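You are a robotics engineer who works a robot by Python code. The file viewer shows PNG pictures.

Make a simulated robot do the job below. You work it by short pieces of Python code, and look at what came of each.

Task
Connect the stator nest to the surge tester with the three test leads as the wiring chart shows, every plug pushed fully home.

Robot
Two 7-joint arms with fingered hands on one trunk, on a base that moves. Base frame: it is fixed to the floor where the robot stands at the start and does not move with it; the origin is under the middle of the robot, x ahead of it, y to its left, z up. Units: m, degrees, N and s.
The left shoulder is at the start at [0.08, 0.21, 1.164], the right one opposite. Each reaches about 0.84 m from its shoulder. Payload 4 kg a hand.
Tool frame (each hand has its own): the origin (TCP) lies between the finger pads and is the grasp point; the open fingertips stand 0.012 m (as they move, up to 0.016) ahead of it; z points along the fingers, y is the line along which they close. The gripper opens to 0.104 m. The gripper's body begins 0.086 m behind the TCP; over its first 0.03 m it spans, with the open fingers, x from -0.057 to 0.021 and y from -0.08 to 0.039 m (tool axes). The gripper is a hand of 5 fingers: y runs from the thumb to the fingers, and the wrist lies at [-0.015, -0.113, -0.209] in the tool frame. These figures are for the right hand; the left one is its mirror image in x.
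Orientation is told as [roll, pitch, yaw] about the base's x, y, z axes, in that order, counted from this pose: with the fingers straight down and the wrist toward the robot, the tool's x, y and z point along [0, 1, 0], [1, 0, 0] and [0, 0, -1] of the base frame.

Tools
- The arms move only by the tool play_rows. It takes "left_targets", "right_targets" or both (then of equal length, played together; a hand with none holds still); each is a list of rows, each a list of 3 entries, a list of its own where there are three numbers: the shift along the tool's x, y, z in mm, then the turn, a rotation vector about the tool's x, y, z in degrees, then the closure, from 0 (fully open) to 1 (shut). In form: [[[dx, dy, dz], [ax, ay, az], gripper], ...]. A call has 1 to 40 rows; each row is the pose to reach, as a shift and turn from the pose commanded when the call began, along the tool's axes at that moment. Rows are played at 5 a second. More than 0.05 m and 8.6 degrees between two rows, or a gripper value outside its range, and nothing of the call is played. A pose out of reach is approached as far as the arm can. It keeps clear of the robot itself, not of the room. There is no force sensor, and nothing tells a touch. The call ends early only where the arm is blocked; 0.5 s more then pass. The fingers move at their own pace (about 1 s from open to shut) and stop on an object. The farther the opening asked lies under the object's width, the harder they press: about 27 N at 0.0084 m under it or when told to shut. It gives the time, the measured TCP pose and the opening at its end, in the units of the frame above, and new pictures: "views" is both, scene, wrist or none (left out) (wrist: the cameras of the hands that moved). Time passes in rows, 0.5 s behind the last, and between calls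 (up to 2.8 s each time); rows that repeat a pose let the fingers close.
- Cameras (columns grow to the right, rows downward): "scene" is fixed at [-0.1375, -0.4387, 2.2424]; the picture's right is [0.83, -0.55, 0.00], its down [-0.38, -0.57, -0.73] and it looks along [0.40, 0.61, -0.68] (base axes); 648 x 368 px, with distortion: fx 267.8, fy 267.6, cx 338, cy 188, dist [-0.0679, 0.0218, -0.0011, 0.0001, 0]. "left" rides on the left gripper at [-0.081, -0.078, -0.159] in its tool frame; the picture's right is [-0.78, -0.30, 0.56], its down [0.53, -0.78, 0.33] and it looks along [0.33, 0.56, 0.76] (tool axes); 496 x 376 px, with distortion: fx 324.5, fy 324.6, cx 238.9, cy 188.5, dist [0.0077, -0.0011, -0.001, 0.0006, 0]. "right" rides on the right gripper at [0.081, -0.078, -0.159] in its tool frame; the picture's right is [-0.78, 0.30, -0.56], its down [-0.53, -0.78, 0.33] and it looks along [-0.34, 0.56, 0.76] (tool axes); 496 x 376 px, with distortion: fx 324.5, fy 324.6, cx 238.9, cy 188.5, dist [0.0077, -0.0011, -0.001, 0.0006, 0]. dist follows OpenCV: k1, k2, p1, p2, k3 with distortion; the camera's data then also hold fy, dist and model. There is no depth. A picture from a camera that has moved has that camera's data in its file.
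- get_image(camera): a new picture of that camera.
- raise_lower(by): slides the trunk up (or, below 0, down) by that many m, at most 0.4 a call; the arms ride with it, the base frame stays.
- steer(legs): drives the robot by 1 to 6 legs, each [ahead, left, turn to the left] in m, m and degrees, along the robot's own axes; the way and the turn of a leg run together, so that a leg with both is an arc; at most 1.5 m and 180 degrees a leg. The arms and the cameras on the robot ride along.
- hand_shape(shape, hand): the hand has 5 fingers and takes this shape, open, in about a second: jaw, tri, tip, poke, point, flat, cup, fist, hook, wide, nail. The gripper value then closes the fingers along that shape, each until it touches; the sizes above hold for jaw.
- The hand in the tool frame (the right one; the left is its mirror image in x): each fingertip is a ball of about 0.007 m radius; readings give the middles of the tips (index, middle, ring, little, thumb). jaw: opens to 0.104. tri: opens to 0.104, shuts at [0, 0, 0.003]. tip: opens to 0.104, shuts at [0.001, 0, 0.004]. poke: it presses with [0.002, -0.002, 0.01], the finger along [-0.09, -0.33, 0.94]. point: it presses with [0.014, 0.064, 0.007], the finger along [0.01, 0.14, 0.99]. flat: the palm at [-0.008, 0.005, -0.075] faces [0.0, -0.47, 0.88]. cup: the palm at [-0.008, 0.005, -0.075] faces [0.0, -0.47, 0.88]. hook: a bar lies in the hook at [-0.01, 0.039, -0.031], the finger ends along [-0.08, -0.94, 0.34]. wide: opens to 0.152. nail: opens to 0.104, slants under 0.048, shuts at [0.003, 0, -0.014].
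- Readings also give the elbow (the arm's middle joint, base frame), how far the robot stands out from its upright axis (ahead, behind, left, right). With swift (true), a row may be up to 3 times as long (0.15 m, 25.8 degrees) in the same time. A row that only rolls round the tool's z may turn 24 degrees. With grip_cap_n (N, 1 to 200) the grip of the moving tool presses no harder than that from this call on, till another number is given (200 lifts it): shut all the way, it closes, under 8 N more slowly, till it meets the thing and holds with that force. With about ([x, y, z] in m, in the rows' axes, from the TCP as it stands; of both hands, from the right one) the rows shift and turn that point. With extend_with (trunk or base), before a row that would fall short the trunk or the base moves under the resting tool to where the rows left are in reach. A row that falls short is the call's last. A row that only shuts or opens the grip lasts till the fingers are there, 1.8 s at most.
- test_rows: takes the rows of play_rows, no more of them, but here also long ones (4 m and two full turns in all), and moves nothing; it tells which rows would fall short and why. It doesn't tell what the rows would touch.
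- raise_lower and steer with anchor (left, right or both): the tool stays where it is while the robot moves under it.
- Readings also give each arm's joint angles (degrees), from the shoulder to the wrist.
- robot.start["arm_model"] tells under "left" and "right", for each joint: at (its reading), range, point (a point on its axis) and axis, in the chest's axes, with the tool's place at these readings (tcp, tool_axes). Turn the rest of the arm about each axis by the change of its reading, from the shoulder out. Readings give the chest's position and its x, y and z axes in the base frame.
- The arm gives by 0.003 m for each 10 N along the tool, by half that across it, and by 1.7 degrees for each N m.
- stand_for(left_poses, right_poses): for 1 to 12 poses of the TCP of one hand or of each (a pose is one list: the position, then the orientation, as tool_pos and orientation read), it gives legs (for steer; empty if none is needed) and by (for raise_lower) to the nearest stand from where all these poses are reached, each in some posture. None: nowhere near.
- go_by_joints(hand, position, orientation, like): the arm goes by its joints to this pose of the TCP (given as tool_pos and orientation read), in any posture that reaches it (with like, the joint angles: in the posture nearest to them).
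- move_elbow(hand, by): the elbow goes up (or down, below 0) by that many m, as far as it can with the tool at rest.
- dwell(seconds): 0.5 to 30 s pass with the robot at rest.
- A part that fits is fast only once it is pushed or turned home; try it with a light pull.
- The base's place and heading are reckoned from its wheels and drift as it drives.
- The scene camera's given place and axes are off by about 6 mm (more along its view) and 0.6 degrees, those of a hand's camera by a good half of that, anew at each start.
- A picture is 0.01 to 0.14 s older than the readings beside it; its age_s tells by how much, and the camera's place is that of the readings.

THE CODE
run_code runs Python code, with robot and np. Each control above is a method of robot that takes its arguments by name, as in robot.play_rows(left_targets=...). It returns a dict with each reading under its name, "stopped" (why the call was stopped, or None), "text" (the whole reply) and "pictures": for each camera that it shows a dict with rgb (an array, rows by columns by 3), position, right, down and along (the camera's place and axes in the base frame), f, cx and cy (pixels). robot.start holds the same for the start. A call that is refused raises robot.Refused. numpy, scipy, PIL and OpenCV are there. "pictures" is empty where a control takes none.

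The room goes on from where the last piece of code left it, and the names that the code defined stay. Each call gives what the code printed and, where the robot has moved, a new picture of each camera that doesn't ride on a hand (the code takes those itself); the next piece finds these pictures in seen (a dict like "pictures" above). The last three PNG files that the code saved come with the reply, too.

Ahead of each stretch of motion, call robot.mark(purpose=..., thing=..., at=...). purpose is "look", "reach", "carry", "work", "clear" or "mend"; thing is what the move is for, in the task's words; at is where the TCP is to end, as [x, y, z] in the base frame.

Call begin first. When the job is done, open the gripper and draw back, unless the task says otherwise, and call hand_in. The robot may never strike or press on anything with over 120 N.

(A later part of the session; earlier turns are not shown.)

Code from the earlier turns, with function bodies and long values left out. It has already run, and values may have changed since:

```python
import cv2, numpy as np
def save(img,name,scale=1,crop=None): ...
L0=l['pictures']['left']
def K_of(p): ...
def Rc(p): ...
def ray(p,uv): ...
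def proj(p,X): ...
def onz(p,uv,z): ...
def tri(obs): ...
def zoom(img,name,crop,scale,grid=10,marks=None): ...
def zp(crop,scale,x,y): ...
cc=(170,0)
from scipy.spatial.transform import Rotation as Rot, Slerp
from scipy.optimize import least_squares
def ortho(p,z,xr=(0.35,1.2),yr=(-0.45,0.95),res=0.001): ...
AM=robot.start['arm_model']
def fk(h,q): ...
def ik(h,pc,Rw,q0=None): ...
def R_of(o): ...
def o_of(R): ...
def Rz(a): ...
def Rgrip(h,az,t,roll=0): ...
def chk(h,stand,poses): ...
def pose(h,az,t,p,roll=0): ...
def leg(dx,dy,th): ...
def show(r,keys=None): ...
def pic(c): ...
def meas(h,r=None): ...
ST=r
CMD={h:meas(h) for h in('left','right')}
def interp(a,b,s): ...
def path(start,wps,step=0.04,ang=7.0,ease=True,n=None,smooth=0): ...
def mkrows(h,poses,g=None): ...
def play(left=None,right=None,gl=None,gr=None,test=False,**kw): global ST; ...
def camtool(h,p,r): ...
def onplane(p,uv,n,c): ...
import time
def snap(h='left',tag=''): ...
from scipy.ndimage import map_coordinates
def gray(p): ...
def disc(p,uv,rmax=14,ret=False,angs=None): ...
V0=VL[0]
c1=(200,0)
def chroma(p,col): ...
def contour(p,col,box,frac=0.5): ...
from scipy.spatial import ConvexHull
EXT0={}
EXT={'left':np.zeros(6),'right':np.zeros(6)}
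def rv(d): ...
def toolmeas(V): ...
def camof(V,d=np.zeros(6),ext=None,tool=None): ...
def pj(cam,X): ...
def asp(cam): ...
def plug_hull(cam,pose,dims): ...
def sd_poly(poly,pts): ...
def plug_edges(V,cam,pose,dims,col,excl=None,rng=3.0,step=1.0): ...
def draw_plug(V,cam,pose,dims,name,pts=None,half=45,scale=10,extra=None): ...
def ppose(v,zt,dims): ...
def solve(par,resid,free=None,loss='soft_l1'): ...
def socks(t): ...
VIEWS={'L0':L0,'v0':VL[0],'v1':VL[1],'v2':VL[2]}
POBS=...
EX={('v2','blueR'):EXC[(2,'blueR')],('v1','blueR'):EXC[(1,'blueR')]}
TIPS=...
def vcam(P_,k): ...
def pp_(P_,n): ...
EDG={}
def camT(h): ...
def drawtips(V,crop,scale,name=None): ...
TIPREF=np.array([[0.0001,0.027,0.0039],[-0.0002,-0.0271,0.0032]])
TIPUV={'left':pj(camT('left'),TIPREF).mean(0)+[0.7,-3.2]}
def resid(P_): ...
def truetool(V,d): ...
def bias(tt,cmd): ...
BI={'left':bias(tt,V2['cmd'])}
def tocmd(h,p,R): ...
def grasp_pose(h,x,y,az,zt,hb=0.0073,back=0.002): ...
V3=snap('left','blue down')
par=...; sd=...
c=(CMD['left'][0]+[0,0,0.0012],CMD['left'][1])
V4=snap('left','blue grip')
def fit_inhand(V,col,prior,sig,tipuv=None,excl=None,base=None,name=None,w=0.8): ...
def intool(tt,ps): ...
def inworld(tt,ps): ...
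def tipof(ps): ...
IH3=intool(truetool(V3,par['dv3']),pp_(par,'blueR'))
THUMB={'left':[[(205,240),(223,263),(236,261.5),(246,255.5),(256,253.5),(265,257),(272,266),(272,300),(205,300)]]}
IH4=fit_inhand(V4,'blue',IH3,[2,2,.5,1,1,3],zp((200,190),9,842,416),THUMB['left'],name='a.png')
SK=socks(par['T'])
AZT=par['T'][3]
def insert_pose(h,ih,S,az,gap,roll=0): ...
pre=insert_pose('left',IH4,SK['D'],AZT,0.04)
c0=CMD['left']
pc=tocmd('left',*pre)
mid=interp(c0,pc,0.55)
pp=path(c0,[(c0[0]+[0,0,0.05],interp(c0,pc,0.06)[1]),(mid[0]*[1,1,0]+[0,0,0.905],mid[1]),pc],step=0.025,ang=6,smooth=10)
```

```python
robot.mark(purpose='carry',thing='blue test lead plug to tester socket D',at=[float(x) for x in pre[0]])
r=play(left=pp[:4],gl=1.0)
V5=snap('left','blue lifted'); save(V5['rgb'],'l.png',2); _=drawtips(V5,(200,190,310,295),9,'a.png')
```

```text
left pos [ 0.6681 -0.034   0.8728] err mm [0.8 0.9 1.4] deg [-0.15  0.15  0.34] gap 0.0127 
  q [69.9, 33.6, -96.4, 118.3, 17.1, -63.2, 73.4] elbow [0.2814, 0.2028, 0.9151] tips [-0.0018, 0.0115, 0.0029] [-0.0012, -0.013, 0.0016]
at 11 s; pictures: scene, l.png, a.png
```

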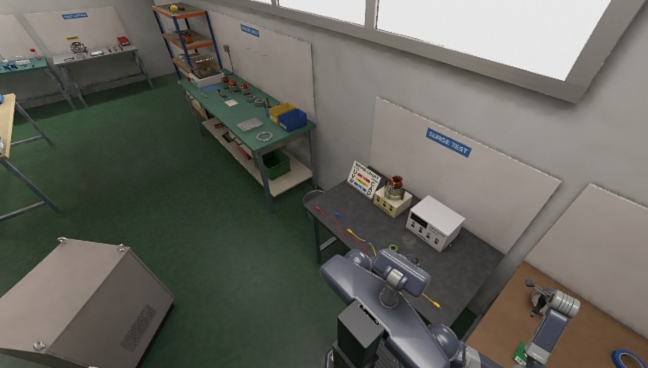

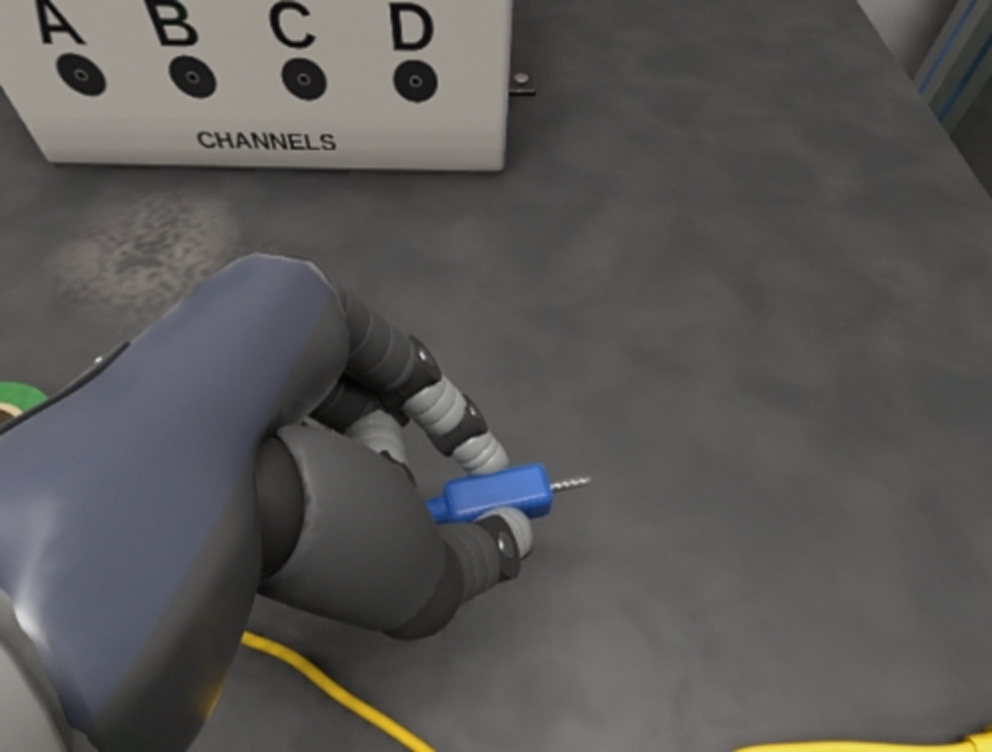

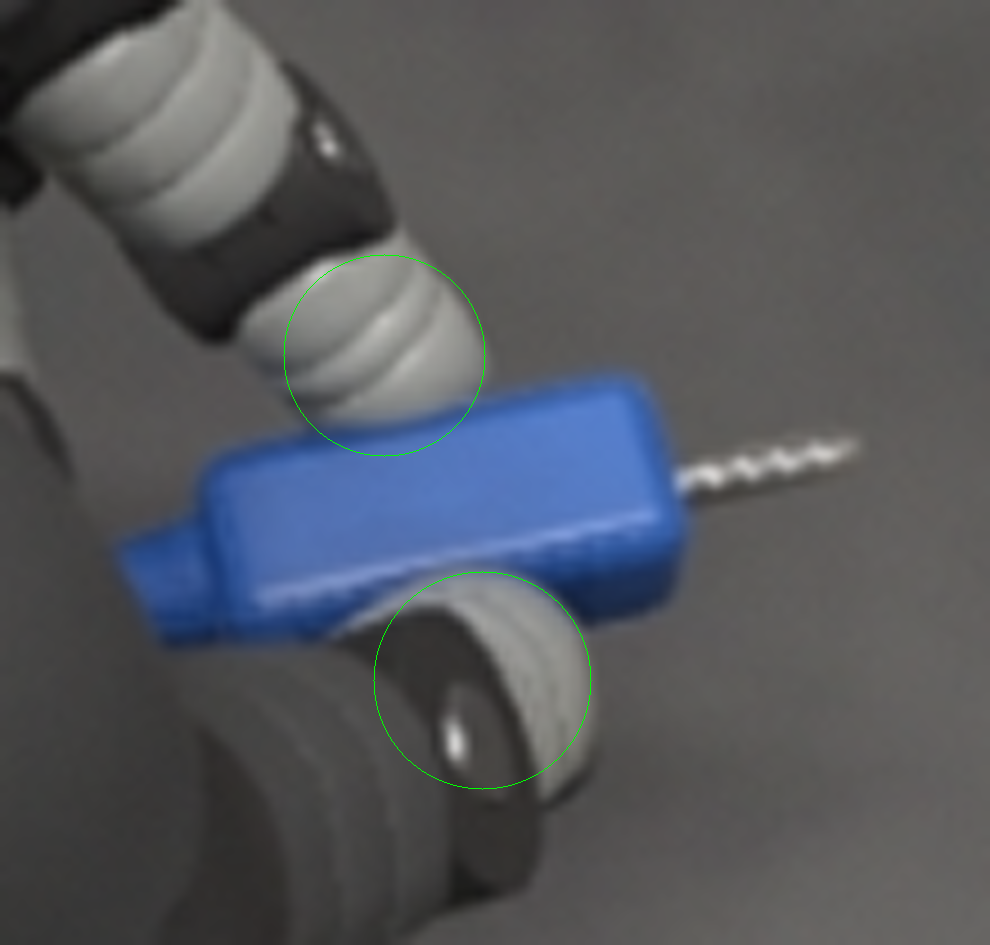

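```python
THUMB['left']=[[(200,235),(219,259.5),(235,258.5),(245,253.5),(254,251.5),(263,254.5),(268,262),(270,300),(200,300)]]
IH5=fit_inhand(V5,'blue',IH4,[2,2,1.5,4,10,10],zp((200,190),9,860,441),THUMB['left'],name='a.png'); print(IH5[0],tipof(IH5))
V5['obs']={k:disc(V5,uv,19) for k,uv in dict(A=(40,37),B=(96,38),C=(151.5,39),D=(207.5,40)).items()}
VIEWS['v5']=V5; par['dv5']=np.zeros(6); par,sd,s=solve(par,resid)
for k in ('ext','T','zt','dim','dv5'): print(k,np.round(par[k],2),'+-',np.round(sd[k],2))
```

```text
d [ 0.06  0.04  0.42  2.07 -1.94 -5.52] +- [0.34 0.53 1.18 2.43 1.86 0.93] n 70 cost 3.9
[ 0.0007 -0.      0.0072] [-0.0236 -0.0026  0.0239]
ext [ 0.12 -1.65 -2.19  0.23  0.02 -0.04] +- [1.07 0.86 1.42 0.08 0.09 0.16]
T [907.4   39.01 858.07   7.57  59.98] +- [1.5  0.91 1.93 0.19 0.15]
zt [800.37] +- [2.05]
dim [31.01 13.5  12.36 14.  ] +- [0.25 0.18 0.43 0.24]
dv5 [-0.28 -0.62 -0.41  0.02  0.04 -0.05] +- [0.42 0.43 0.41 0.06 0.07 0.06]
at 11 s; pictures: a.png
```

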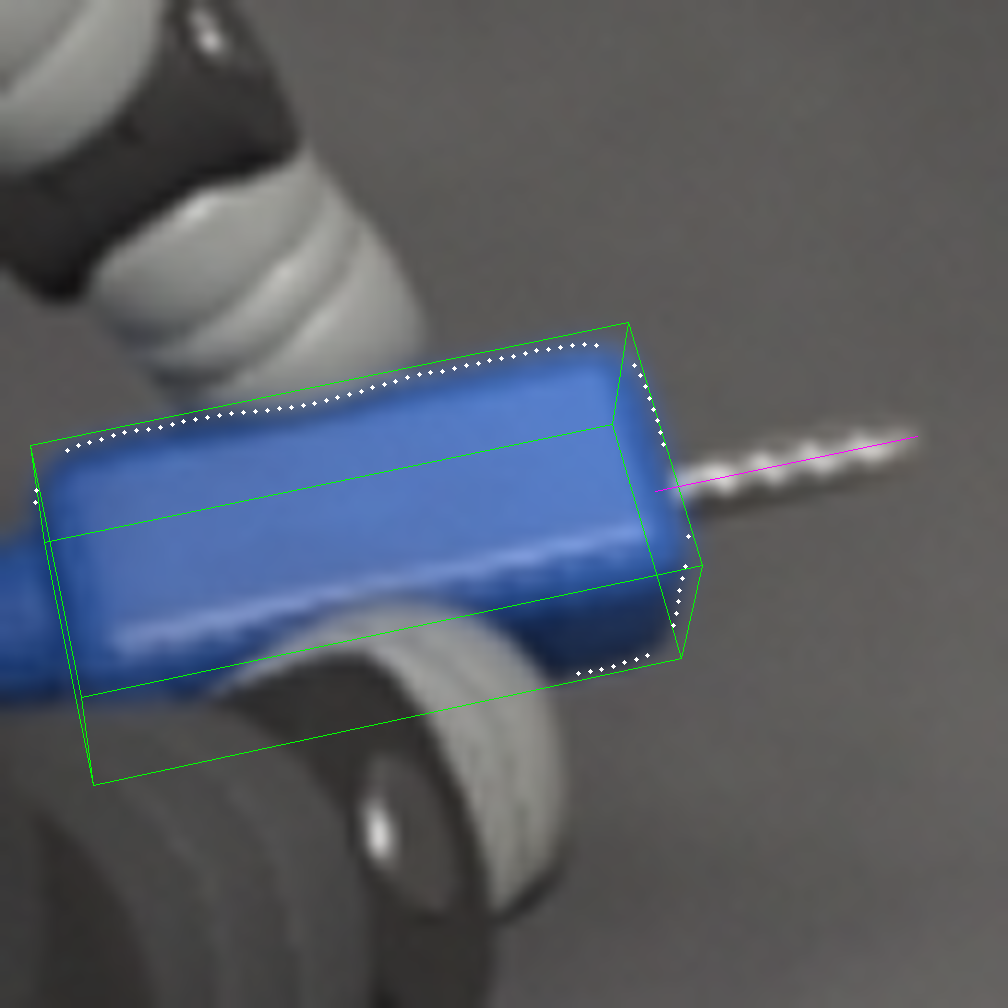

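```python
EXT['left']=par['ext'].copy(); SK=socks(par['T']); AZT=par['T'][3]
Bm=Rz(AZT); print({k:Bm.T@v for k,v in SK.items()})
def chest(r=None):
    r=ST if r is None else r
    return np.array(r['chest position']),np.array(r['chest axes']).T
def handpts(h):
    Pn=np.array([[0,0.06,0.004],[0,-0.06,0.003],[-0.03,0.06,0],[-0.045,0.057,-0.02],[-0.01,0.03,-0.03],[-0.04,0.03,-0.04],[0,-0.055,-0.05],[0.01,-0.04,-0.1],[-0.045,-0.04,-0.1],[0.01,0.02,-0.09],[-0.045,0.02,-0.09],[0.081,-0.078,-0.159],[-0.015,-0.113,-0.209],[-0.015,-0.08,-0.16]])
    rad=np.array([.01,.012,.01,.01,.01,.01,.015,.025,.02,.02,.02,.025,.05,.045])
    return Pn*([1,1,1] if h=='right' else [-1,1,1]),rad
def boxd(X,lo,hi): return np.linalg.norm(np.maximum(np.maximum(np.array(lo)-X,X-np.array(hi)),0),axis=1)
m=np.zeros((376,496),np.uint8); cv2.fillPoly(m,[np.array([(236,165),(345,120),(496,180),(496,376),(170,376),(175,345),(245,280),(255,235)])],1)
FREE={'right':cv2.distanceTransform(1-m,cv2.DIST_L2,5)-cv2.distanceTransform(m,cv2.DIST_L2,5)}; FREE['left']=FREE['right'][:,::-1]
def observer(h,targets,camwant,boxes,zt,q0,tries=12,seed=0,ch=None):
    cp,cR=chest() if ch is None else ch; rg=np.array(AM[h]['range']); mid=rg.mean(1); hw=(rg[:,1]-rg[:,0])/2; Pn,rad=handpts(h); e=EXT0[h]; rs=np.random.RandomState(seed); out=[]
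    def f(q):
        p,R,pts=fk(h,q); p=cp+cR@p; R=cR@R; cam=(p+R@e[0],R@e[1]); Xc=(targets-cam[0])@cam[1]; z=np.maximum(Xc[:,2],0.05)
        uv=np.c_[324.5*Xc[:,0]/z+238.9,324.6*Xc[:,1]/z+188.5]
        fr=map_coordinates(FREE[h],[uv[:,1],uv[:,0]],order=1,mode='nearest')
        el=cp+cR@pts[3]; wr=cp+cR@pts[5]
        X=np.vstack([p+Pn@R.T,el,(el+wr)/2])@Bm; rr=np.r_[rad,.055,.05]
        r=[(cam[0]@Bm-camwant)/0.02,np.maximum(0,55-fr)/5,np.maximum(0,60-uv[:,0])/5,np.maximum(0,uv[:,0]-436)/5,np.maximum(0,55-uv[:,1])/5,np.maximum(0,uv[:,1]-320)/5,np.maximum(0,0.15-Xc[:,2])*100,
           np.maximum(0,zt+0.045-(X[:,2]-rr))/0.004,np.maximum(0,np.abs(q-mid)-hw+12)/3,(q-q0)/70]
        for lo,hi,mg in boxes: r.append(np.maximum(0,mg-(boxd(X,lo,hi)-rr))/0.004)
        return np.concatenate(r)
    for t in range(tries):
        s=least_squares(f,np.clip(q0+rs.randn(7)*(40 if t else 0),rg[:,0]+2,rg[:,1]-2),bounds=(rg[:,0],rg[:,1]),max_nfev=80)
        p,R,pts=fk(h,s.x); out.append((s.cost,s.x,cp+cR@p,cR@R,cp+cR@pts[3],cp+cR@pts[5]))
    out.sort(key=lambda a:a[0])
    for c,q,p,R,el,wr in out[:6]:
        cam=(p+R@e[0],R@e[1]); print(round(c,1),np.round(q),'tcp',np.round(p@Bm,3),'cam',np.round(cam[0]@Bm,3),'wr',np.round(wr@Bm,2),'el',np.round(el@Bm,2),'o',np.round(o_of(R)),'uv',np.round(pj(cam,targets)).tolist())
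    return out
tg=np.array([SK['D'],SK['A'],SK['D']-Bm@[0.06,0,0]])
boxes=[((0.905,-0.135,0.8),(1.12,0.15,0.975),0.045),((0.55,-0.17,0.82),(0.91,0.2,1.12),0.05),((0.48,-0.37,0.8),(0.66,-0.1,1.08),0.04)]
OB=observer('right',tg,np.array([0.83,-0.36,0.93]),boxes,0.8,np.array(ST['right_joint angles']))
```

```text
{'D': array([ 0.9046, -0.0808,  0.8581]), 'C': array([ 0.9046, -0.0208,  0.8581]), 'B': array([0.9046, 0.0392, 0.8581]), 'A': array([0.9046, 0.0991, 0.8581])}
6.2 [ 24.  50. -43.  44. 105. -90.  77.] tcp [ 0.749 -0.253  0.92 ] cam [ 0.851 -0.417  0.949] wr [ 0.76 -0.49  0.95] el [ 0.46 -0.52  0.96] o [159.  68.  86.] uv [[66.0, 54.0], [59.0, 94.0], [120.0, 105.0]]
6.6 [  8.  59. -39.  14. 133. -55. -49.] tcp [ 0.899 -0.235  0.88 ] cam [ 0.799 -0.367  0.983] wr [ 0.8  -0.45  0.91] el [ 0.51 -0.47  0.99] o [ 68. -19.  15.] uv [[129.0, 248.0], [59.0, 236.0], [74.0, 296.0]]
7.3 [   8.   67.  -20.   13.  104.  -66. -124.] tcp [ 0.934 -0.272  0.921] cam [ 0.78  -0.389  0.941] wr [ 0.83 -0.47  0.99] el [ 0.53 -0.46  1.03] o [-34. -38.  98.] uv [[105.0, 113.0], [102.0, 53.0], [59.0, 54.0]]
15.8 [ 23.  39. -39.  58.  94. -47.  24.] tcp [ 0.83  -0.234  0.908] cam [ 0.782 -0.385  1.021] wr [ 0.72 -0.44  0.94] el [ 0.43 -0.5   0.92] o [85. 16.  8.] uv [[192.0, 212.0], [131.0, 239.0], [183.0, 266.0]]
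18.3 [ 15.  58. -31.  25.  98. -90. -13.] tcp [ 0.761 -0.267  0.896] cam [ 0.794 -0.406  1.029] wr [ 0.8  -0.49  0.96] el [ 0.5  -0.49  0.99] o [74.  9. 45.] uv [[259.0, 69.0], [198.0, 57.0], [226.0, 112.0]]
18.6 [  17.   47.  -28.   67.   64.  -61. -130.] tcp [ 0.885 -0.293  0.936] cam [ 0.736 -0.418  0.945] wr [ 0.74 -0.43  1.06] el [ 0.46 -0.49  0.94] o [-65.  11. 114.] uv [[248.0, 102.0], [292.0, 65.0], [266.0, 51.0]]
at 11 s; pictures: none, as the robot has not moved
```

```python
OB=observer('right',tg,np.array([0.75,-0.36,0.97]),boxes,0.8,np.array(ST['right_joint angles']),tries=16,seed=1)
print()
boxes2=boxes[:2]
OB2=observer('right',tg,np.array([0.75,-0.34,0.97]),boxes2,0.8,np.array(ST['right_joint angles']),tries=16,seed=2)
```

```text
1.4 [ 13.  42. -25.  42. 108. -49. -39.] tcp [ 0.861 -0.239  0.88 ] cam [ 0.748 -0.362  0.98 ] wr [ 0.75 -0.45  0.9 ] el [ 0.45 -0.47  0.93] o [ 66. -22.  13.] uv [[146.0, 228.0], [67.0, 223.0], [96.0, 267.0]]
1.4 [ 13.  42. -25.  42. 108. -49. -39.] tcp [ 0.861 -0.239  0.88 ] cam [ 0.748 -0.362  0.98 ] wr [ 0.75 -0.45  0.9 ] el [ 0.45 -0.47  0.93] o [ 66. -22.  13.] uv [[146.0, 228.0], [67.0, 223.0], [96.0, 267.0]]
1.4 [ 13.  42. -25.  42. 108. -49. -39.] tcp [ 0.861 -0.239  0.88 ] cam [ 0.748 -0.362  0.98 ] wr [ 0.75 -0.45  0.9 ] el [ 0.45 -0.47  0.93] o [ 66. -22.  13.] uv [[146.0, 228.0], [67.0, 223.0], [96.0, 267.0]]
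1.4 [ 14.  42. -27.  42. 109. -48. -39.] tcp [ 0.861 -0.238  0.88 ] cam [ 0.748 -0.362  0.98 ] wr [ 0.75 -0.45  0.9 ] el [ 0.45 -0.47  0.93] o [ 66. -22.  13.] uv [[146.0, 228.0], [66.0, 223.0], [96.0, 267.0]]
1.4 [ 13.  42. -26.  42. 108. -48. -39.] tcp [ 0.862 -0.239  0.88 ] cam [ 0.748 -0.361  0.98 ] wr [ 0.75 -0.45  0.9 ] el [ 0.45 -0.47  0.93] o [ 66. -22.  12.] uv [[144.0, 228.0], [64.0, 224.0], [94.0, 268.0]]
1.5 [ 17.  40. -31.  48. 102. -46. -26.] tcp [ 0.851 -0.242  0.874] cam [ 0.746 -0.36   0.988] wr [ 0.74 -0.45  0.92] el [ 0.44 -0.48  0.92] o [ 65. -16.  12.] uv [[142.0, 210.0], [60.0, 209.0], [97.0, 252.0]]

1.8 [ 12.  40. -24.  45. 108. -45. -37.] tcp [ 0.865 -0.233  0.884] cam [ 0.746 -0.354  0.981] wr [ 0.74 -0.44  0.9 ] el [ 0.44 -0.47  0.92] o [ 68. -21.   9.] uv [[143.0, 242.0], [59.0, 242.0], [95.0, 286.0]]
1.8 [ 12.  40. -24.  45. 108. -45. -37.] tcp [ 0.865 -0.233  0.884] cam [ 0.746 -0.354  0.981] wr [ 0.74 -0.44  0.9 ] el [ 0.44 -0.47  0.92] o [ 68. -21.   9.] uv [[143.0, 242.0], [59.0, 242.0], [95.0, 286.0]]
1.8 [ 12.  40. -24.  45. 108. -45. -37.] tcp [ 0.865 -0.233  0.884] cam [ 0.746 -0.354  0.981] wr [ 0.74 -0.44  0.9 ] el [ 0.44 -0.47  0.92] o [ 68. -21.   9.] uv [[143.0, 242.0], [59.0, 242.0], [95.0, 286.0]]
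1.8 [ 12.  40. -24.  45. 108. -45. -37.] tcp [ 0.865 -0.233  0.884] cam [ 0.746 -0.354  0.981] wr [ 0.74 -0.44  0.9 ] el [ 0.44 -0.47  0.92] o [ 68. -21.   9.] uv [[143.0, 242.0], [59.0, 242.0], [95.0, 286.0]]
2.0 [ 17.  54. -34.  43.  93. -53. -70.] tcp [ 0.89  -0.269  0.893] cam [ 0.739 -0.353  0.984] wr [ 0.79 -0.46  1.  ] el [ 0.49 -0.5   0.97] o [  5. -35.  60.] uv [[124.0, 130.0], [76.0, 54.0], [59.0, 111.0]]
2.1 [ 14.  53. -28.  43.  87. -55. -67.] tcp [ 0.888 -0.269  0.893] cam [ 0.739 -0.352  0.987] wr [ 0.78 -0.46  1.  ] el [ 0.49 -0.49  0.97] o [  7. -34.  58.] uv [[124.0, 131.0], [75.0, 54.0], [59.0, 113.0]]
at 11 s; pictures: none, as the robot has not moved
```

```python
ROLL={'left':-20,'right':20}
IH5=fit_inhand(V5,'blue',intool(truetool(V3,par['dv3']),pp_(par,'blueR')),[2,2,1.5,4,10,10],zp((200,190),9,860,441),THUMB['left'])
BI['left']=(np.array([-0.0005,0.0006,-0.0003]),rv([-0.05,0.15,0]))
pre=insert_pose('left',IH5,SK['D'],AZT,0.035,ROLL['left']); pc=tocmd('left',*pre); print(pre[0],o_of(pre[1]))
c0=CMD['left']; mid=interp(c0,pc,0.5)
ppl=path(c0,[(mid[0]*[1,1,0]+[0,0,0.90],mid[1]),pc],step=0.025,ang=6,smooth=20)
obs_r=(OB[0][2]+[0,0,0.014],OB[0][3]); c0=CMD['right']; mid=interp(c0,obs_r,0.6)
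n=len(ppl); ppr=path(c0,[(mid[0]+[0,0,0.03],mid[1]),obs_r],smooth=20,n=n)
print(n); r=play(left=ppl,right=ppr,test=True)
```

```text
d [-0.11 -0.7   0.2   2.2  -1.81 -5.15] +- [0.33 0.53 1.15 2.45 1.87 0.93] n 70 cost 4.0
[0.84   0.0324 0.8626] [-32.3349  21.8023 102.9973]
15
every row is in reach
left fingertips at the last pose, as now bent (base frame): [[0.84, 0.042, 0.857], [0.8, 0.037, 0.904], [0.784, 0.029, 0.902], [0.772, 0.025, 0.901], [0.844, 0.02, 0.866]]
right fingertips at the last pose, as now bent (base frame): [[0.935, -0.105, 0.92], [0.943, -0.11, 0.906], [0.95, -0.119, 0.893], [0.956, -0.142, 0.887], [0.831, -0.133, 0.872]]
at 11 s; pictures: scene
```

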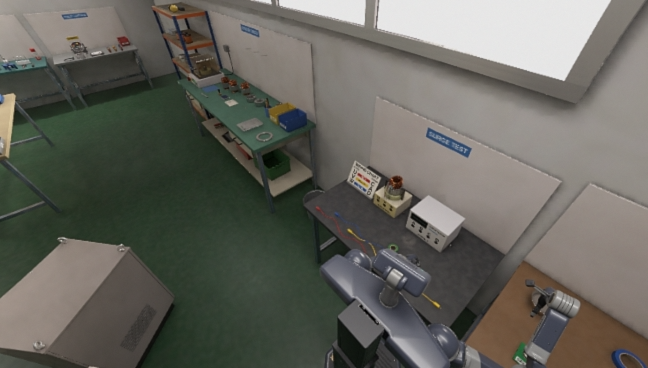

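```python
r=robot.hand_shape(shape='tip',hand='right'); ST=r; print(r['left_finger_gap'])
robot.mark(purpose='carry',thing='blue test lead plug to tester socket D',at=[float(x) for x in pre[0]])
r=play(left=ppl,right=ppr,gl=1.0,gr=np.linspace(0.06,0.62,len(ppr)))
V6=snap('left','blue pre'); W6=snap('right','blue pre'); save(V6['rgb'],'l.png',2); save(W6['rgb'],'r.png',2)
```

```text
0.0128
left pos [0.8382 0.0334 0.8626] err mm [-2.3  1.6 -0.3] deg [-0.03  0.09 -0.27] gap 0.0128 
  q [8.9, 52.4, -48.8, 67.7, 6.6, -95.9, 142.7] elbow [0.4784, 0.115, 0.9754] tips [-0.0019, 0.0097, 0.003] [-0.0025, -0.0132, 0.0027]
right pos [ 0.8861 -0.1239  0.8956] err mm [ 0.8 -0.8  1.4] deg [-0.01  0.08 -0.3 ] gap 0.0349 
  q [16.2, 42.3, -30.5, 46.1, 109.3, -46.4, -35.2] elbow [0.5069, -0.419, 0.9325] tips [0.0007, 0.026, 0.0042] [0.0004, -0.0266, 0.0031]
at 18 s; pictures: scene, l.png, r.png
```

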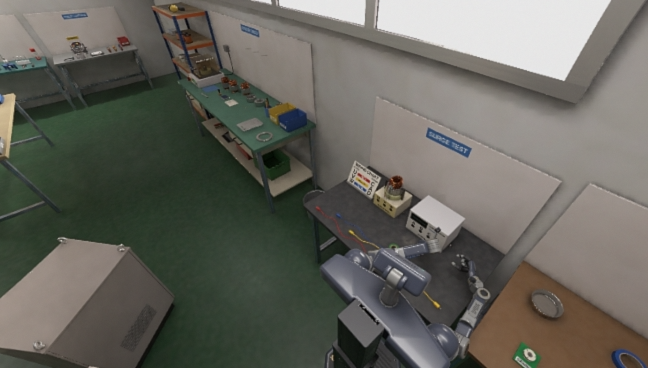

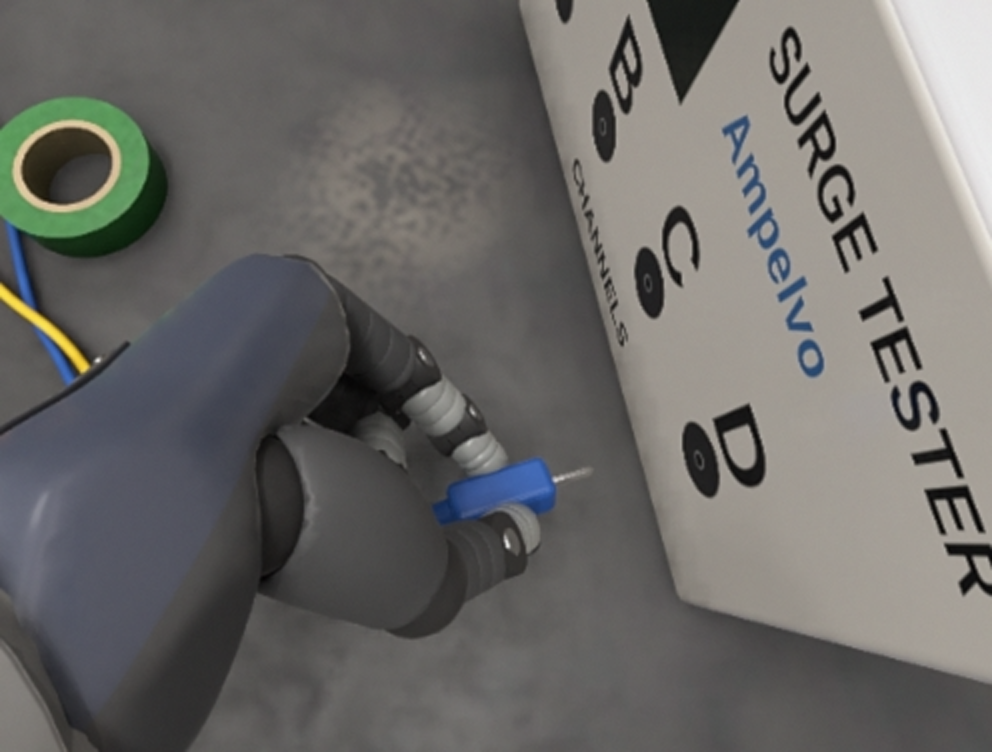

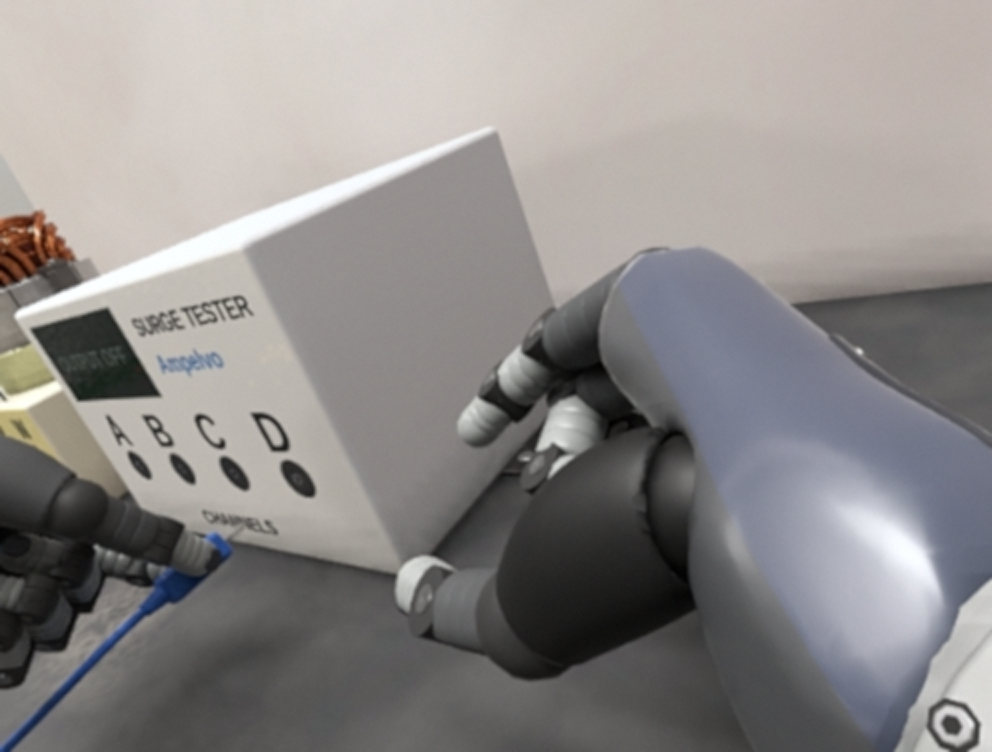

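```python
zoom(V6['rgb'],'a.png',(210,190,390,290),7)
zoom(W6['rgb'],'b.png',(50,205,175,315),10)
zoom(W6['rgb'],'c.png',(0,110,260,310),5,20)
```

```text
at 18 s; pictures: a.png, b.png, c.png
```

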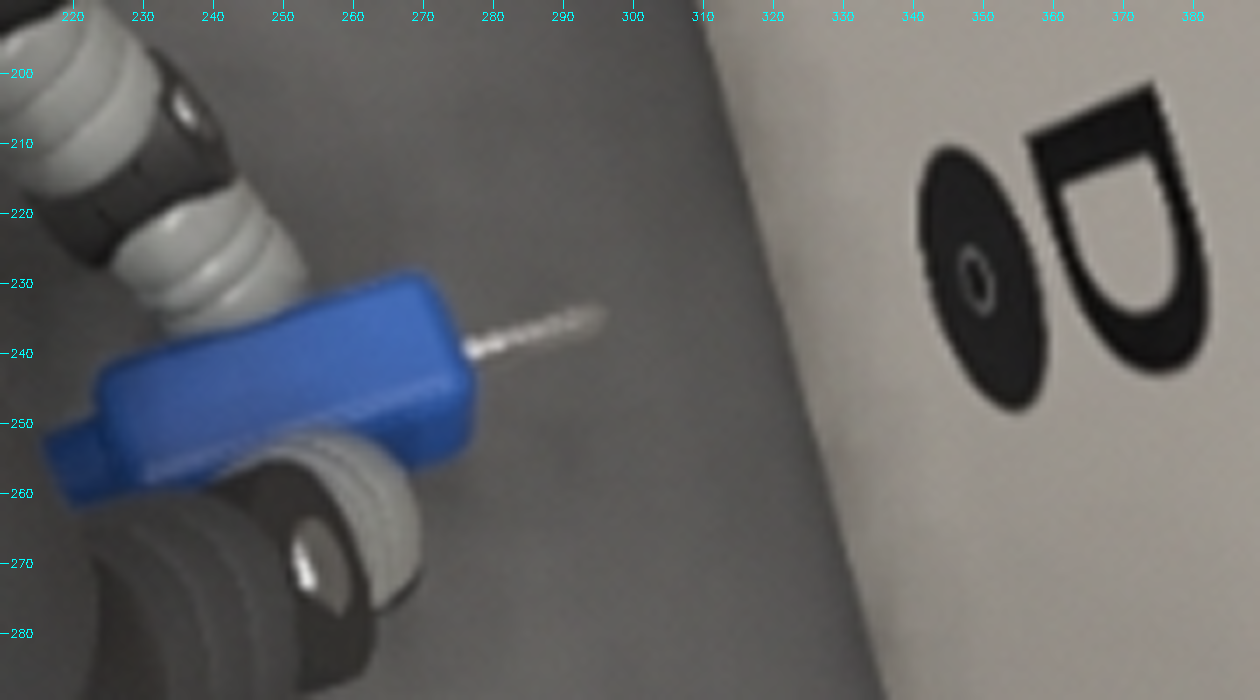

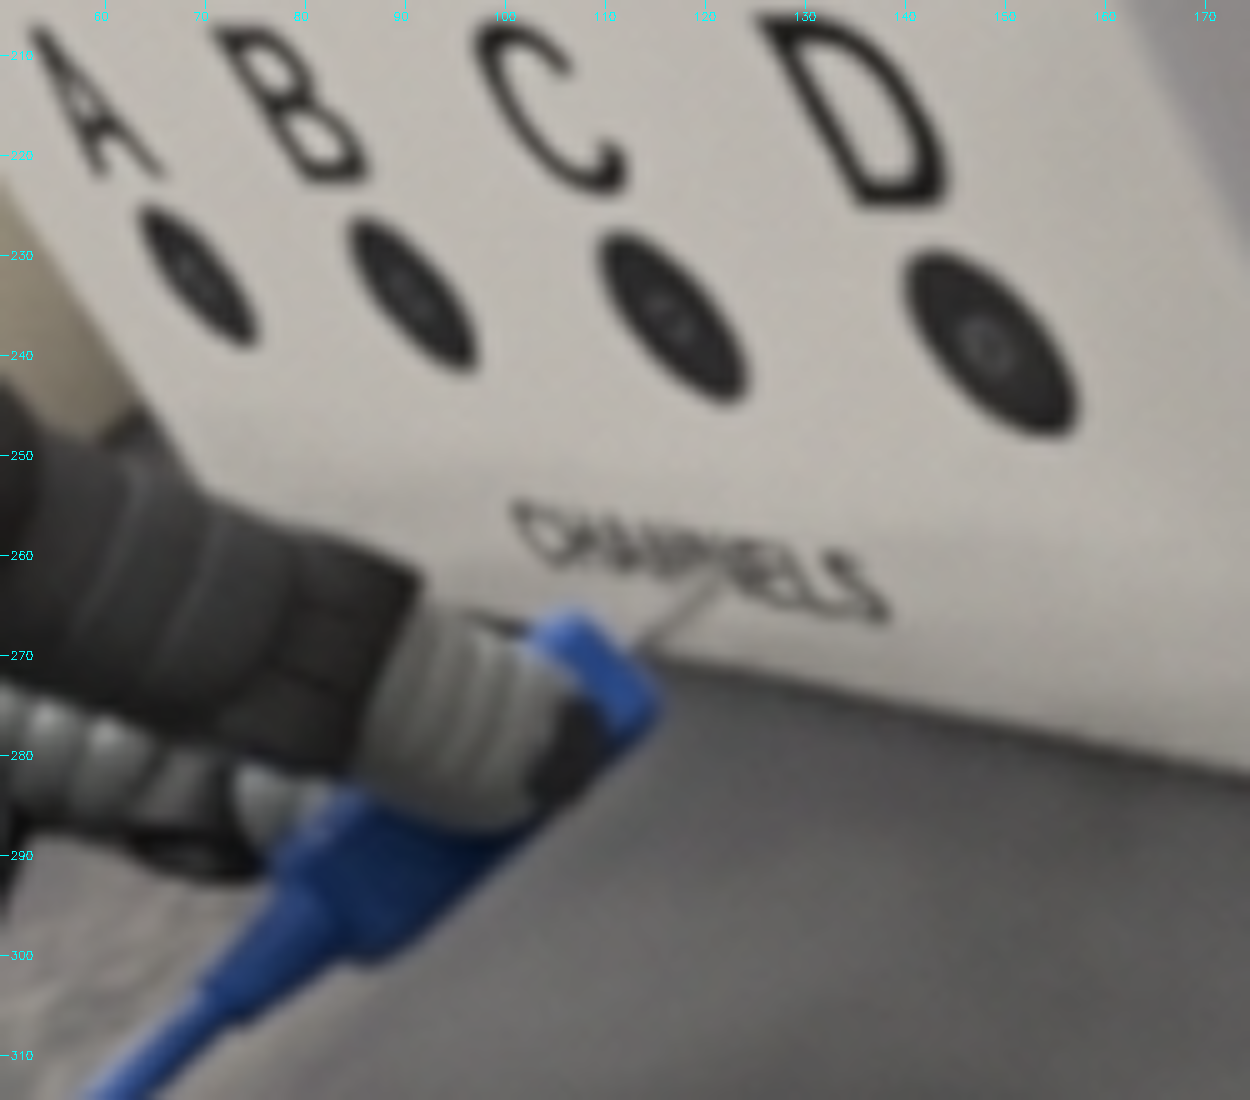

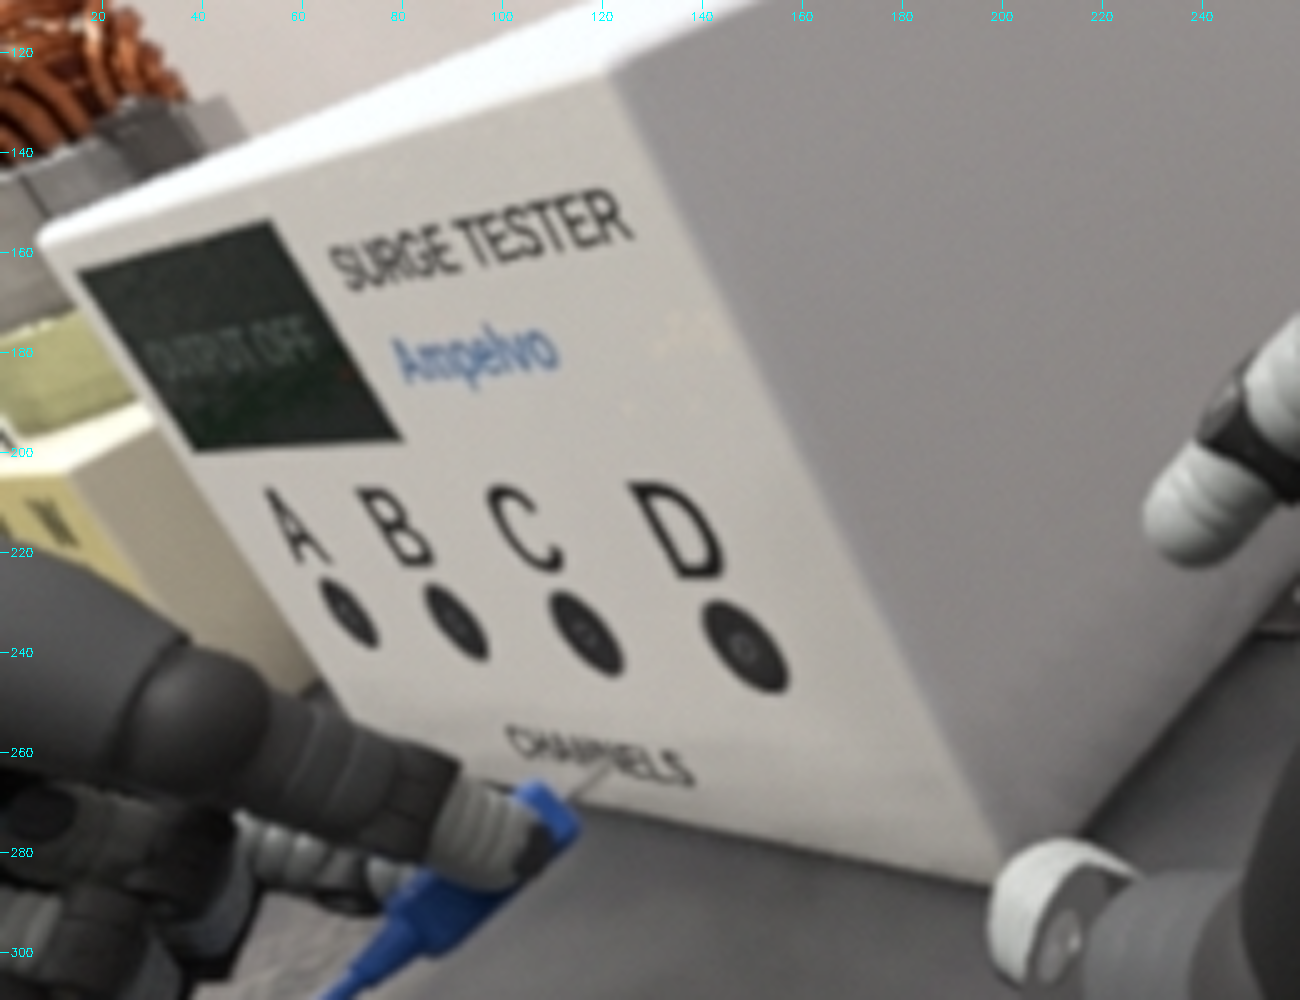

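```python
TH=np.linspace(0,2*np.pi,40,endpoint=False)
def rim(cam,S,az,rad,thick):
    Rr=Rz(az); c=S+np.c_[0*TH,np.cos(TH),np.sin(TH)]@Rr.T*rad
    uv=pj(cam,np.vstack([c,c+Rr@[thick,0,0]])); return uv[ConvexHull(uv).vertices]
def disc_edges(V,cam,S,az,rad=0.012,rng=2.5):
    if ((S-cam[0])@cam[1])[2]<0.05: return np.zeros((0,2))
    G=gray(V); I=V['rgb'].astype(float); sat=I.max(2)-I.min(2); poly=rim(cam,S,az,rad,0.0004); out=[]
    for a,b in zip(poly,np.roll(poly,-1,0)):
        e=b-a; ln=np.linalg.norm(e); n=np.array([e[1],-e[0]])/ln; q=(a+b)/2
        if not(4<q[0]<491 and 4<q[1]<371): continue
        ts=np.arange(-rng,rng+.01,0.1); co=[q[1]+ts*n[1],q[0]+ts*n[0]]; v=map_coordinates(G,co,order=1)
        lo=v[:20].min(); hi=v[20:].max()
        if hi-lo<55 or lo>65 or map_coordinates(sat,co,order=1)[:15].max()>25: continue
        th=(lo+hi)/2; idx=np.where((v[:-1]<th)&(v[1:]>=th))[0]
        if len(idx)==0: continue
        i=idx[0]; out.append(q+n*(ts[i]+0.1*(th-v[i])/(v[i+1]-v[i])))
    return np.array(out).reshape(-1,2)
def ctr_rough(V,uv):
    G=gray(V); n,lab=cv2.connectedComponents(cv2.morphologyEx((G<85).astype('u1'),cv2.MORPH_OPEN,np.ones((3,3),'u1')))
    ys,xs=np.where(lab==lab[int(uv[1]),int(uv[0])]); return xs.mean(),ys.mean()
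V6['obs']={'D':np.array(zp((210,190),7,979,280)),'C':np.array([323.7,141.2]),'B':np.array([301,62.6]),'dbr':np.array([340.2,51.5])}
W6['obs']={'D':np.array(zp((50,205),10,987,342)),'C':np.array(zp((50,205),10,671,317)),'B':np.array(zp((50,205),10,411,294)),'A':np.array(zp((50,205),10,198,276)),
  'dtr':np.array(zp((0,110),5,272,217)),'dbr':np.array(zp((0,110),5,405,442)),'dtl':np.array(zp((0,110),5,76,271)),'dbl':np.array(zp((0,110),5,194,453))}
V0['obs']['dtl']=np.array(zp(c1,5,224,564)); V0['obs']['dbl']=np.array(zp(c1,5,298,635)); L0['obs']['dtl']=np.array(zp(cc,5,422,180)); L0['obs']['dbl']=np.array(zp(cc,5,488,269))
VIEWS['v6']=V6; VIEWS['w6']=W6; par['dv6']=np.zeros(6); par['dw6']=np.zeros(6); par['extR']=np.zeros(6); par['disc']=np.array([12.,0.4,0.,0.]); par['disp']=np.array([89.5,205.,49.5,105.,0.5])
for k in('dtr','dbr'): par.pop(k,None)
def vcam(P_,k):
    V=VIEWS[k]; c=camof(V,P_['d'+k],P_['ext' if V['h']=='left' else 'extR'])
    od=V.get('odo','odo' if k=='L0' else None)
    if od: R=Rz(P_[od][2]); c=(R@c[0]+np.r_[P_[od][:2],0]/1000,R@c[1])
    return c
def points(P_):
    X=socks(P_['T']); X['tbl']=np.r_[P_['tbl'],P_['zt']]/1000; X['tbr']=np.r_[P_['tbr'],P_['zt']]/1000; d=P_['disp']/1000; Rr=Rz(P_['T'][3])
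    for n,(a,b) in dict(dbr=(0,2),dtr=(0,3),dbl=(1,2),dtl=(1,3)).items(): X[n]=X['D']+Rr@[d[4],d[a],d[b]]
    if 'N' in P_:
        v=Rz(P_['N'][3])@[0,1,0]; X.update({k:(P_['N'][:3]+v*P_['N'][4]*i)/1000 for i,k in enumerate('WVU')})
    return X
def azof(P_,m): return P_['T'][3] if m in 'ABCD' else P_['N'][3]
def pp_(P_,n):
    v=P_[n]
    if len(v)==6: return v[:3]/1000,Rot.from_euler('xyz',v[3:],degrees=True).as_matrix()
    return np.array([v[0],v[1],P_['zt'][0]+P_['dim'][2]/2])/1000,Rz(v[2])
DE={}; PRI={}
def resid(P_,only=None):
    r=[P_['ext']/[2.5,2.5,2.5,.3,.3,.3],P_['extR']/[2.5,2.5,2.5,.3,.3,.3],P_['odo']/[8,8,.5],[(P_['T'][4]-60)/0.3],(P_['disc']-[12,.4,0,0])/[1,.4,.3,.3],[(P_['disp'][4]-.3)/.4]]
    cams={k:vcam(P_,k) for k in VIEWS if only is None or k in only}; X=points(P_); n=Rz(P_['T'][3])@[1,0,0]
    for k in('tbl','tbr'): r.append([((X[k]-X['D'])@n*1000-1)/1.0])
    if 'N' in P_: r+=[[(P_['N'][4]-60)/.3,(P_['N'][3]-P_['T'][3])/3]]
    for k in P_:
        if k.startswith('odo') and k!='odo': r.append(P_[k]/[15,15,1.])
    for h,k in(('left','ext'),('right','extR')):
        if h in TIPUV: r.append((pj(camof({'h':h,'tm':(np.zeros(3),np.eye(3))},ext=P_[k]),TIPREF).mean(0)-TIPUV[h])/1.0)
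    for k in cams:
        V=VIEWS[k]; r.append(P_['d'+k]/[.6,.6,.6,.08,.08,.08])
        for m,uv in V.get('obs',{}).items():
            if m in X: r.append((pj(cams[k],X[m])[0]-uv)/(0.6 if len(m)==1 else 0.5))
    for (k,m),e in DE.items():
        if k in cams and len(e)>5: r.append((sd_poly(rim(cams[k],X[m],azof(P_,m),P_['disc'][0]/1000,abs(P_['disc'][1])/1000+1e-5),e)-P_['disc'][2+(VIEWS[k]['h']=='right')])/0.4)
    for (k,n_),e in EDG.items():
        if k in cams and len(e): poly,rp=plug_hull(cams[k],pp_(P_,n_),P_['dim']); r.append((sd_poly(poly,e)-rp)/0.8)
    for (k,n_),uv in TIPS.items():
        if k in cams: ps=pp_(P_,n_); r.append((pj(cams[k],ps[0]+ps[1]@[(P_['dim'][0]/2+P_['dim'][3])/1000,0,0])[0]-uv)/0.5)
    for k,(v,sg) in PRI.items(): r.append((P_[k]-v)/sg)
    return np.concatenate([np.ravel(x) for x in r])
def upd_discs(k,names):
    X=points(par)
    for m in names: DE[(k,m)]=disc_edges(VIEWS[k],vcam(par,k),X[m],azof(par,m),par['disc'][0]/1000)
t0=time.time()
par,sd,s=solve(par,resid)
for k,V in VIEWS.items(): upd_discs(k,[m for m in V['obs'] if m in 'ABCD'])
par,sd,s=solve(par,resid)
for k in par: print(k,np.round(par[k],2),'+-',np.round(sd[k],2))
print(s.cost,len(s.fun),time.time()-t0)
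```

```text
ext [-0.21 -2.07 -2.49  0.19 -0.    0.11] +- [0.75 0.62 1.18 0.07 0.07 0.12]
odo [ 1.67 -1.52 -0.12] +- [1.23 1.95 0.12]
T [906.67  37.93 859.51   7.47  59.85] +- [0.72 0.59 1.35 0.13 0.11]
zt [802.24] +- [1.49]
dim [30.87 13.44 12.25 13.94] +- [0.23 0.17 0.43 0.23]
tbl [878.56 265.19] +- [1.04 0.93]
tbr [914.41 -10.38] +- [1.09 0.7 ]
dL0 [ 0.01 -0.01  0.55 -0.02 -0.1  -0.  ] +- [0.6  0.6  0.62 0.07 0.08 0.08]
dv0 [-0.07  0.1  -0.62 -0.02  0.08  0.04] +- [0.54 0.56 0.6  0.07 0.08 0.06]
dv1 [-0.42 -0.2  -0.05  0.01 -0.02  0.01] +- [0.38 0.38 0.4  0.06 0.07 0.05]
dv2 [-0.06  0.41  0.39 -0.01 -0.01 -0.03] +- [0.35 0.35 0.4  0.07 0.07 0.05]
blueR [643.49 -46.4  -78.24] +- [0.64 0.52 0.29]
redR [555.95  53.75 -83.01] +- [0.59 0.63 0.75]
yelR [ 637.56 -225.86  -81.29] +- [0.85 1.03 0.54]
dv3 [ 0.91  0.25  0.41 -0.    0.02  0.04] +- [0.43 0.36 0.53 0.08 0.07 0.07]
dv5 [-0.4  -0.81 -0.28  0.02  0.03 -0.04] +- [0.44 0.39 0.42 0.06 0.07 0.07]
dv6 [ 0.11  0.23 -0.26  0.02  0.   -0.03] +- [0.55 0.52 0.44 0.07 0.08 0.06]
dw6 [ 0.05 -0.08 -0.14  0.02 -0.01  0.01] +- [0.59 0.59 0.6  0.08 0.08 0.08]
extR [-3.36 -0.36 -0.46 -0.09  0.17 -0.18] +- [1.65 1.19 1.36 0.14 0.13 0.18]
disc [12.07 -0.07 -0.2  -0.31] +- [0.05 0.08 0.04 0.05]
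disp [ 89.76 212.82  52.01 107.29   0.22] +- [0.31 0.6  0.35 0.4  0.24]
59.520241494451625 1603 24.201038599014282
at 18 s; pictures: none, as the robot has not moved
```

```python
EXT['left']=par['ext'].copy(); EXT['right']=par['extR'].copy()
def fit_two(items,col,init,sig=(4,4,4,8,15,15),name='a.png'):
    # items: (V,cam,excl,tipuv)
    dims=par['dim']
    def ps(x): return init[0]+init[1]@x[:3]/1000, init[1]@rv(x[3:])
    x=np.zeros(6)
    for it in range(5):
        es=[plug_edges(V,cam,ps(x),dims,col,ex,rng=4 if it<2 else 2.0,step=0.8) for V,cam,ex,tu in items]
        def f(x):
            P_=ps(x); r=[x/np.array(sig)]
            for (V,cam,ex,tu),e in zip(items,es):
                poly,rp=plug_hull(cam,P_,dims)
                if len(e): r.append((sd_poly(poly,e)-rp)/0.7)
                if tu is not None: r.append((pj(cam,tipof(P_))[0]-tu[:2])/(tu[2] if len(tu)>2 else 0.4))
            return np.concatenate(r)
        s=least_squares(f,x,loss='soft_l1',f_scale=0.8); x=s.x
    C=np.linalg.inv(s.jac.T@s.jac); print('d',np.round(x,2),'+-',np.round(np.sqrt(np.diag(C)),2),'n',[len(e) for e in es],'cost',round(s.cost,1))
    return ps(x),es
def report(ps,S,az):
    Rr=Rz(az); d=Rr.T@ps[1][:,0]; t=Rr.T@(tipof(ps)-S)*1000
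    print('tip rel. hole (ahead,left,up) mm',np.round(t,2),'body gap %.2f'%(par['dim'][3]*d[0]-t[0]),'yaw %.1f pitch up %.1f'%(np.degrees(np.arctan2(d[1],d[0])),np.degrees(np.arcsin(d[2]))))
def drawtwo(items,ps,es,S,az,name='a.png'):
    ims=[cv2.resize(draw_plug(V,cam,ps,par['dim'],None,e,half=h,scale=12,extra=[S-Rz(az)@[g,0,0] for g in(0,.01,.02,.03)]),(720,720)) for (V,cam,ex,tu),e,h in zip(items,es,(48,34))]
    save(np.hstack(ims),name)
def thumbmask(V,cam,Vh):  # outline of the holding hand's thumb tip in another camera
    tt=Vh['tm']; t=Vh['tips'][4]; sx=1 if Vh['h']=='right' else -1
    cs=[(t,0.0095),(t+[0,-0.012,-0.016],0.0105),(t+[-0.004*sx,-0.022,-0.04],0.013)]; pts=[]
    for c,r_ in cs:
        X=tt[0]+tt[1]@c; q=pj(cam,X)[0]; z=((X-cam[0])@cam[1])[2]; pts+=list(q+np.c_[np.cos(TH),np.sin(TH)]*r_*324.5/z)
    pts=np.array(pts); return [pts[ConvexHull(pts).vertices]]
SK=socks(par['T']); AZT=par['T'][3]
tt6=truetool(V6,par['dv6'])
TM6=[[(200,235),(219,260.5),(237,257.5),(246,251.5),(256,249.5),(265,252.5),(270,260),(272,300),(200,300)]]
RM6=[[(60,250),(100,265),(103,268),(109,273),(111.5,278),(106,287),(98,290),(88,286),(84,283),(60,283)]]
items=[(V6,vcam(par,'v6'),TM6,np.array(zp((210,190),7,610,314))),(W6,vcam(par,'w6'),RM6,None)]
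PW6,es=fit_two(items,'blue',inworld(tt6,IH5)); report(PW6,SK['D'],AZT); drawtwo(items,PW6,es,SK['D'],AZT)
IH6=intool(tt6,PW6); print(IH6[0],tipof(IH6)); print(bias(tt6,V6['cmd']))
```

```text
d [ 1.38 -0.07  1.53  2.75 -2.41  3.83] +- [0.11 0.1  0.13 1.37 0.63 0.45] n [87, 45] cost 12.4
tip rel. hole (ahead,left,up) mm [-33.91   3.89  -0.34] body gap 47.80 yaw 4.2 pitch up 1.1
[-0.0017 -0.001   0.0054] [-0.0267 -0.0017  0.0209]
(array([-0.0015,  0.0009, -0.0012]), array([[ 1.    ,  0.0044,  0.0019],
       [-0.0044,  1.    ,  0.0007],
       [-0.0019, -0.0007,  1.    ]]))
at 18 s; pictures: a.png
```

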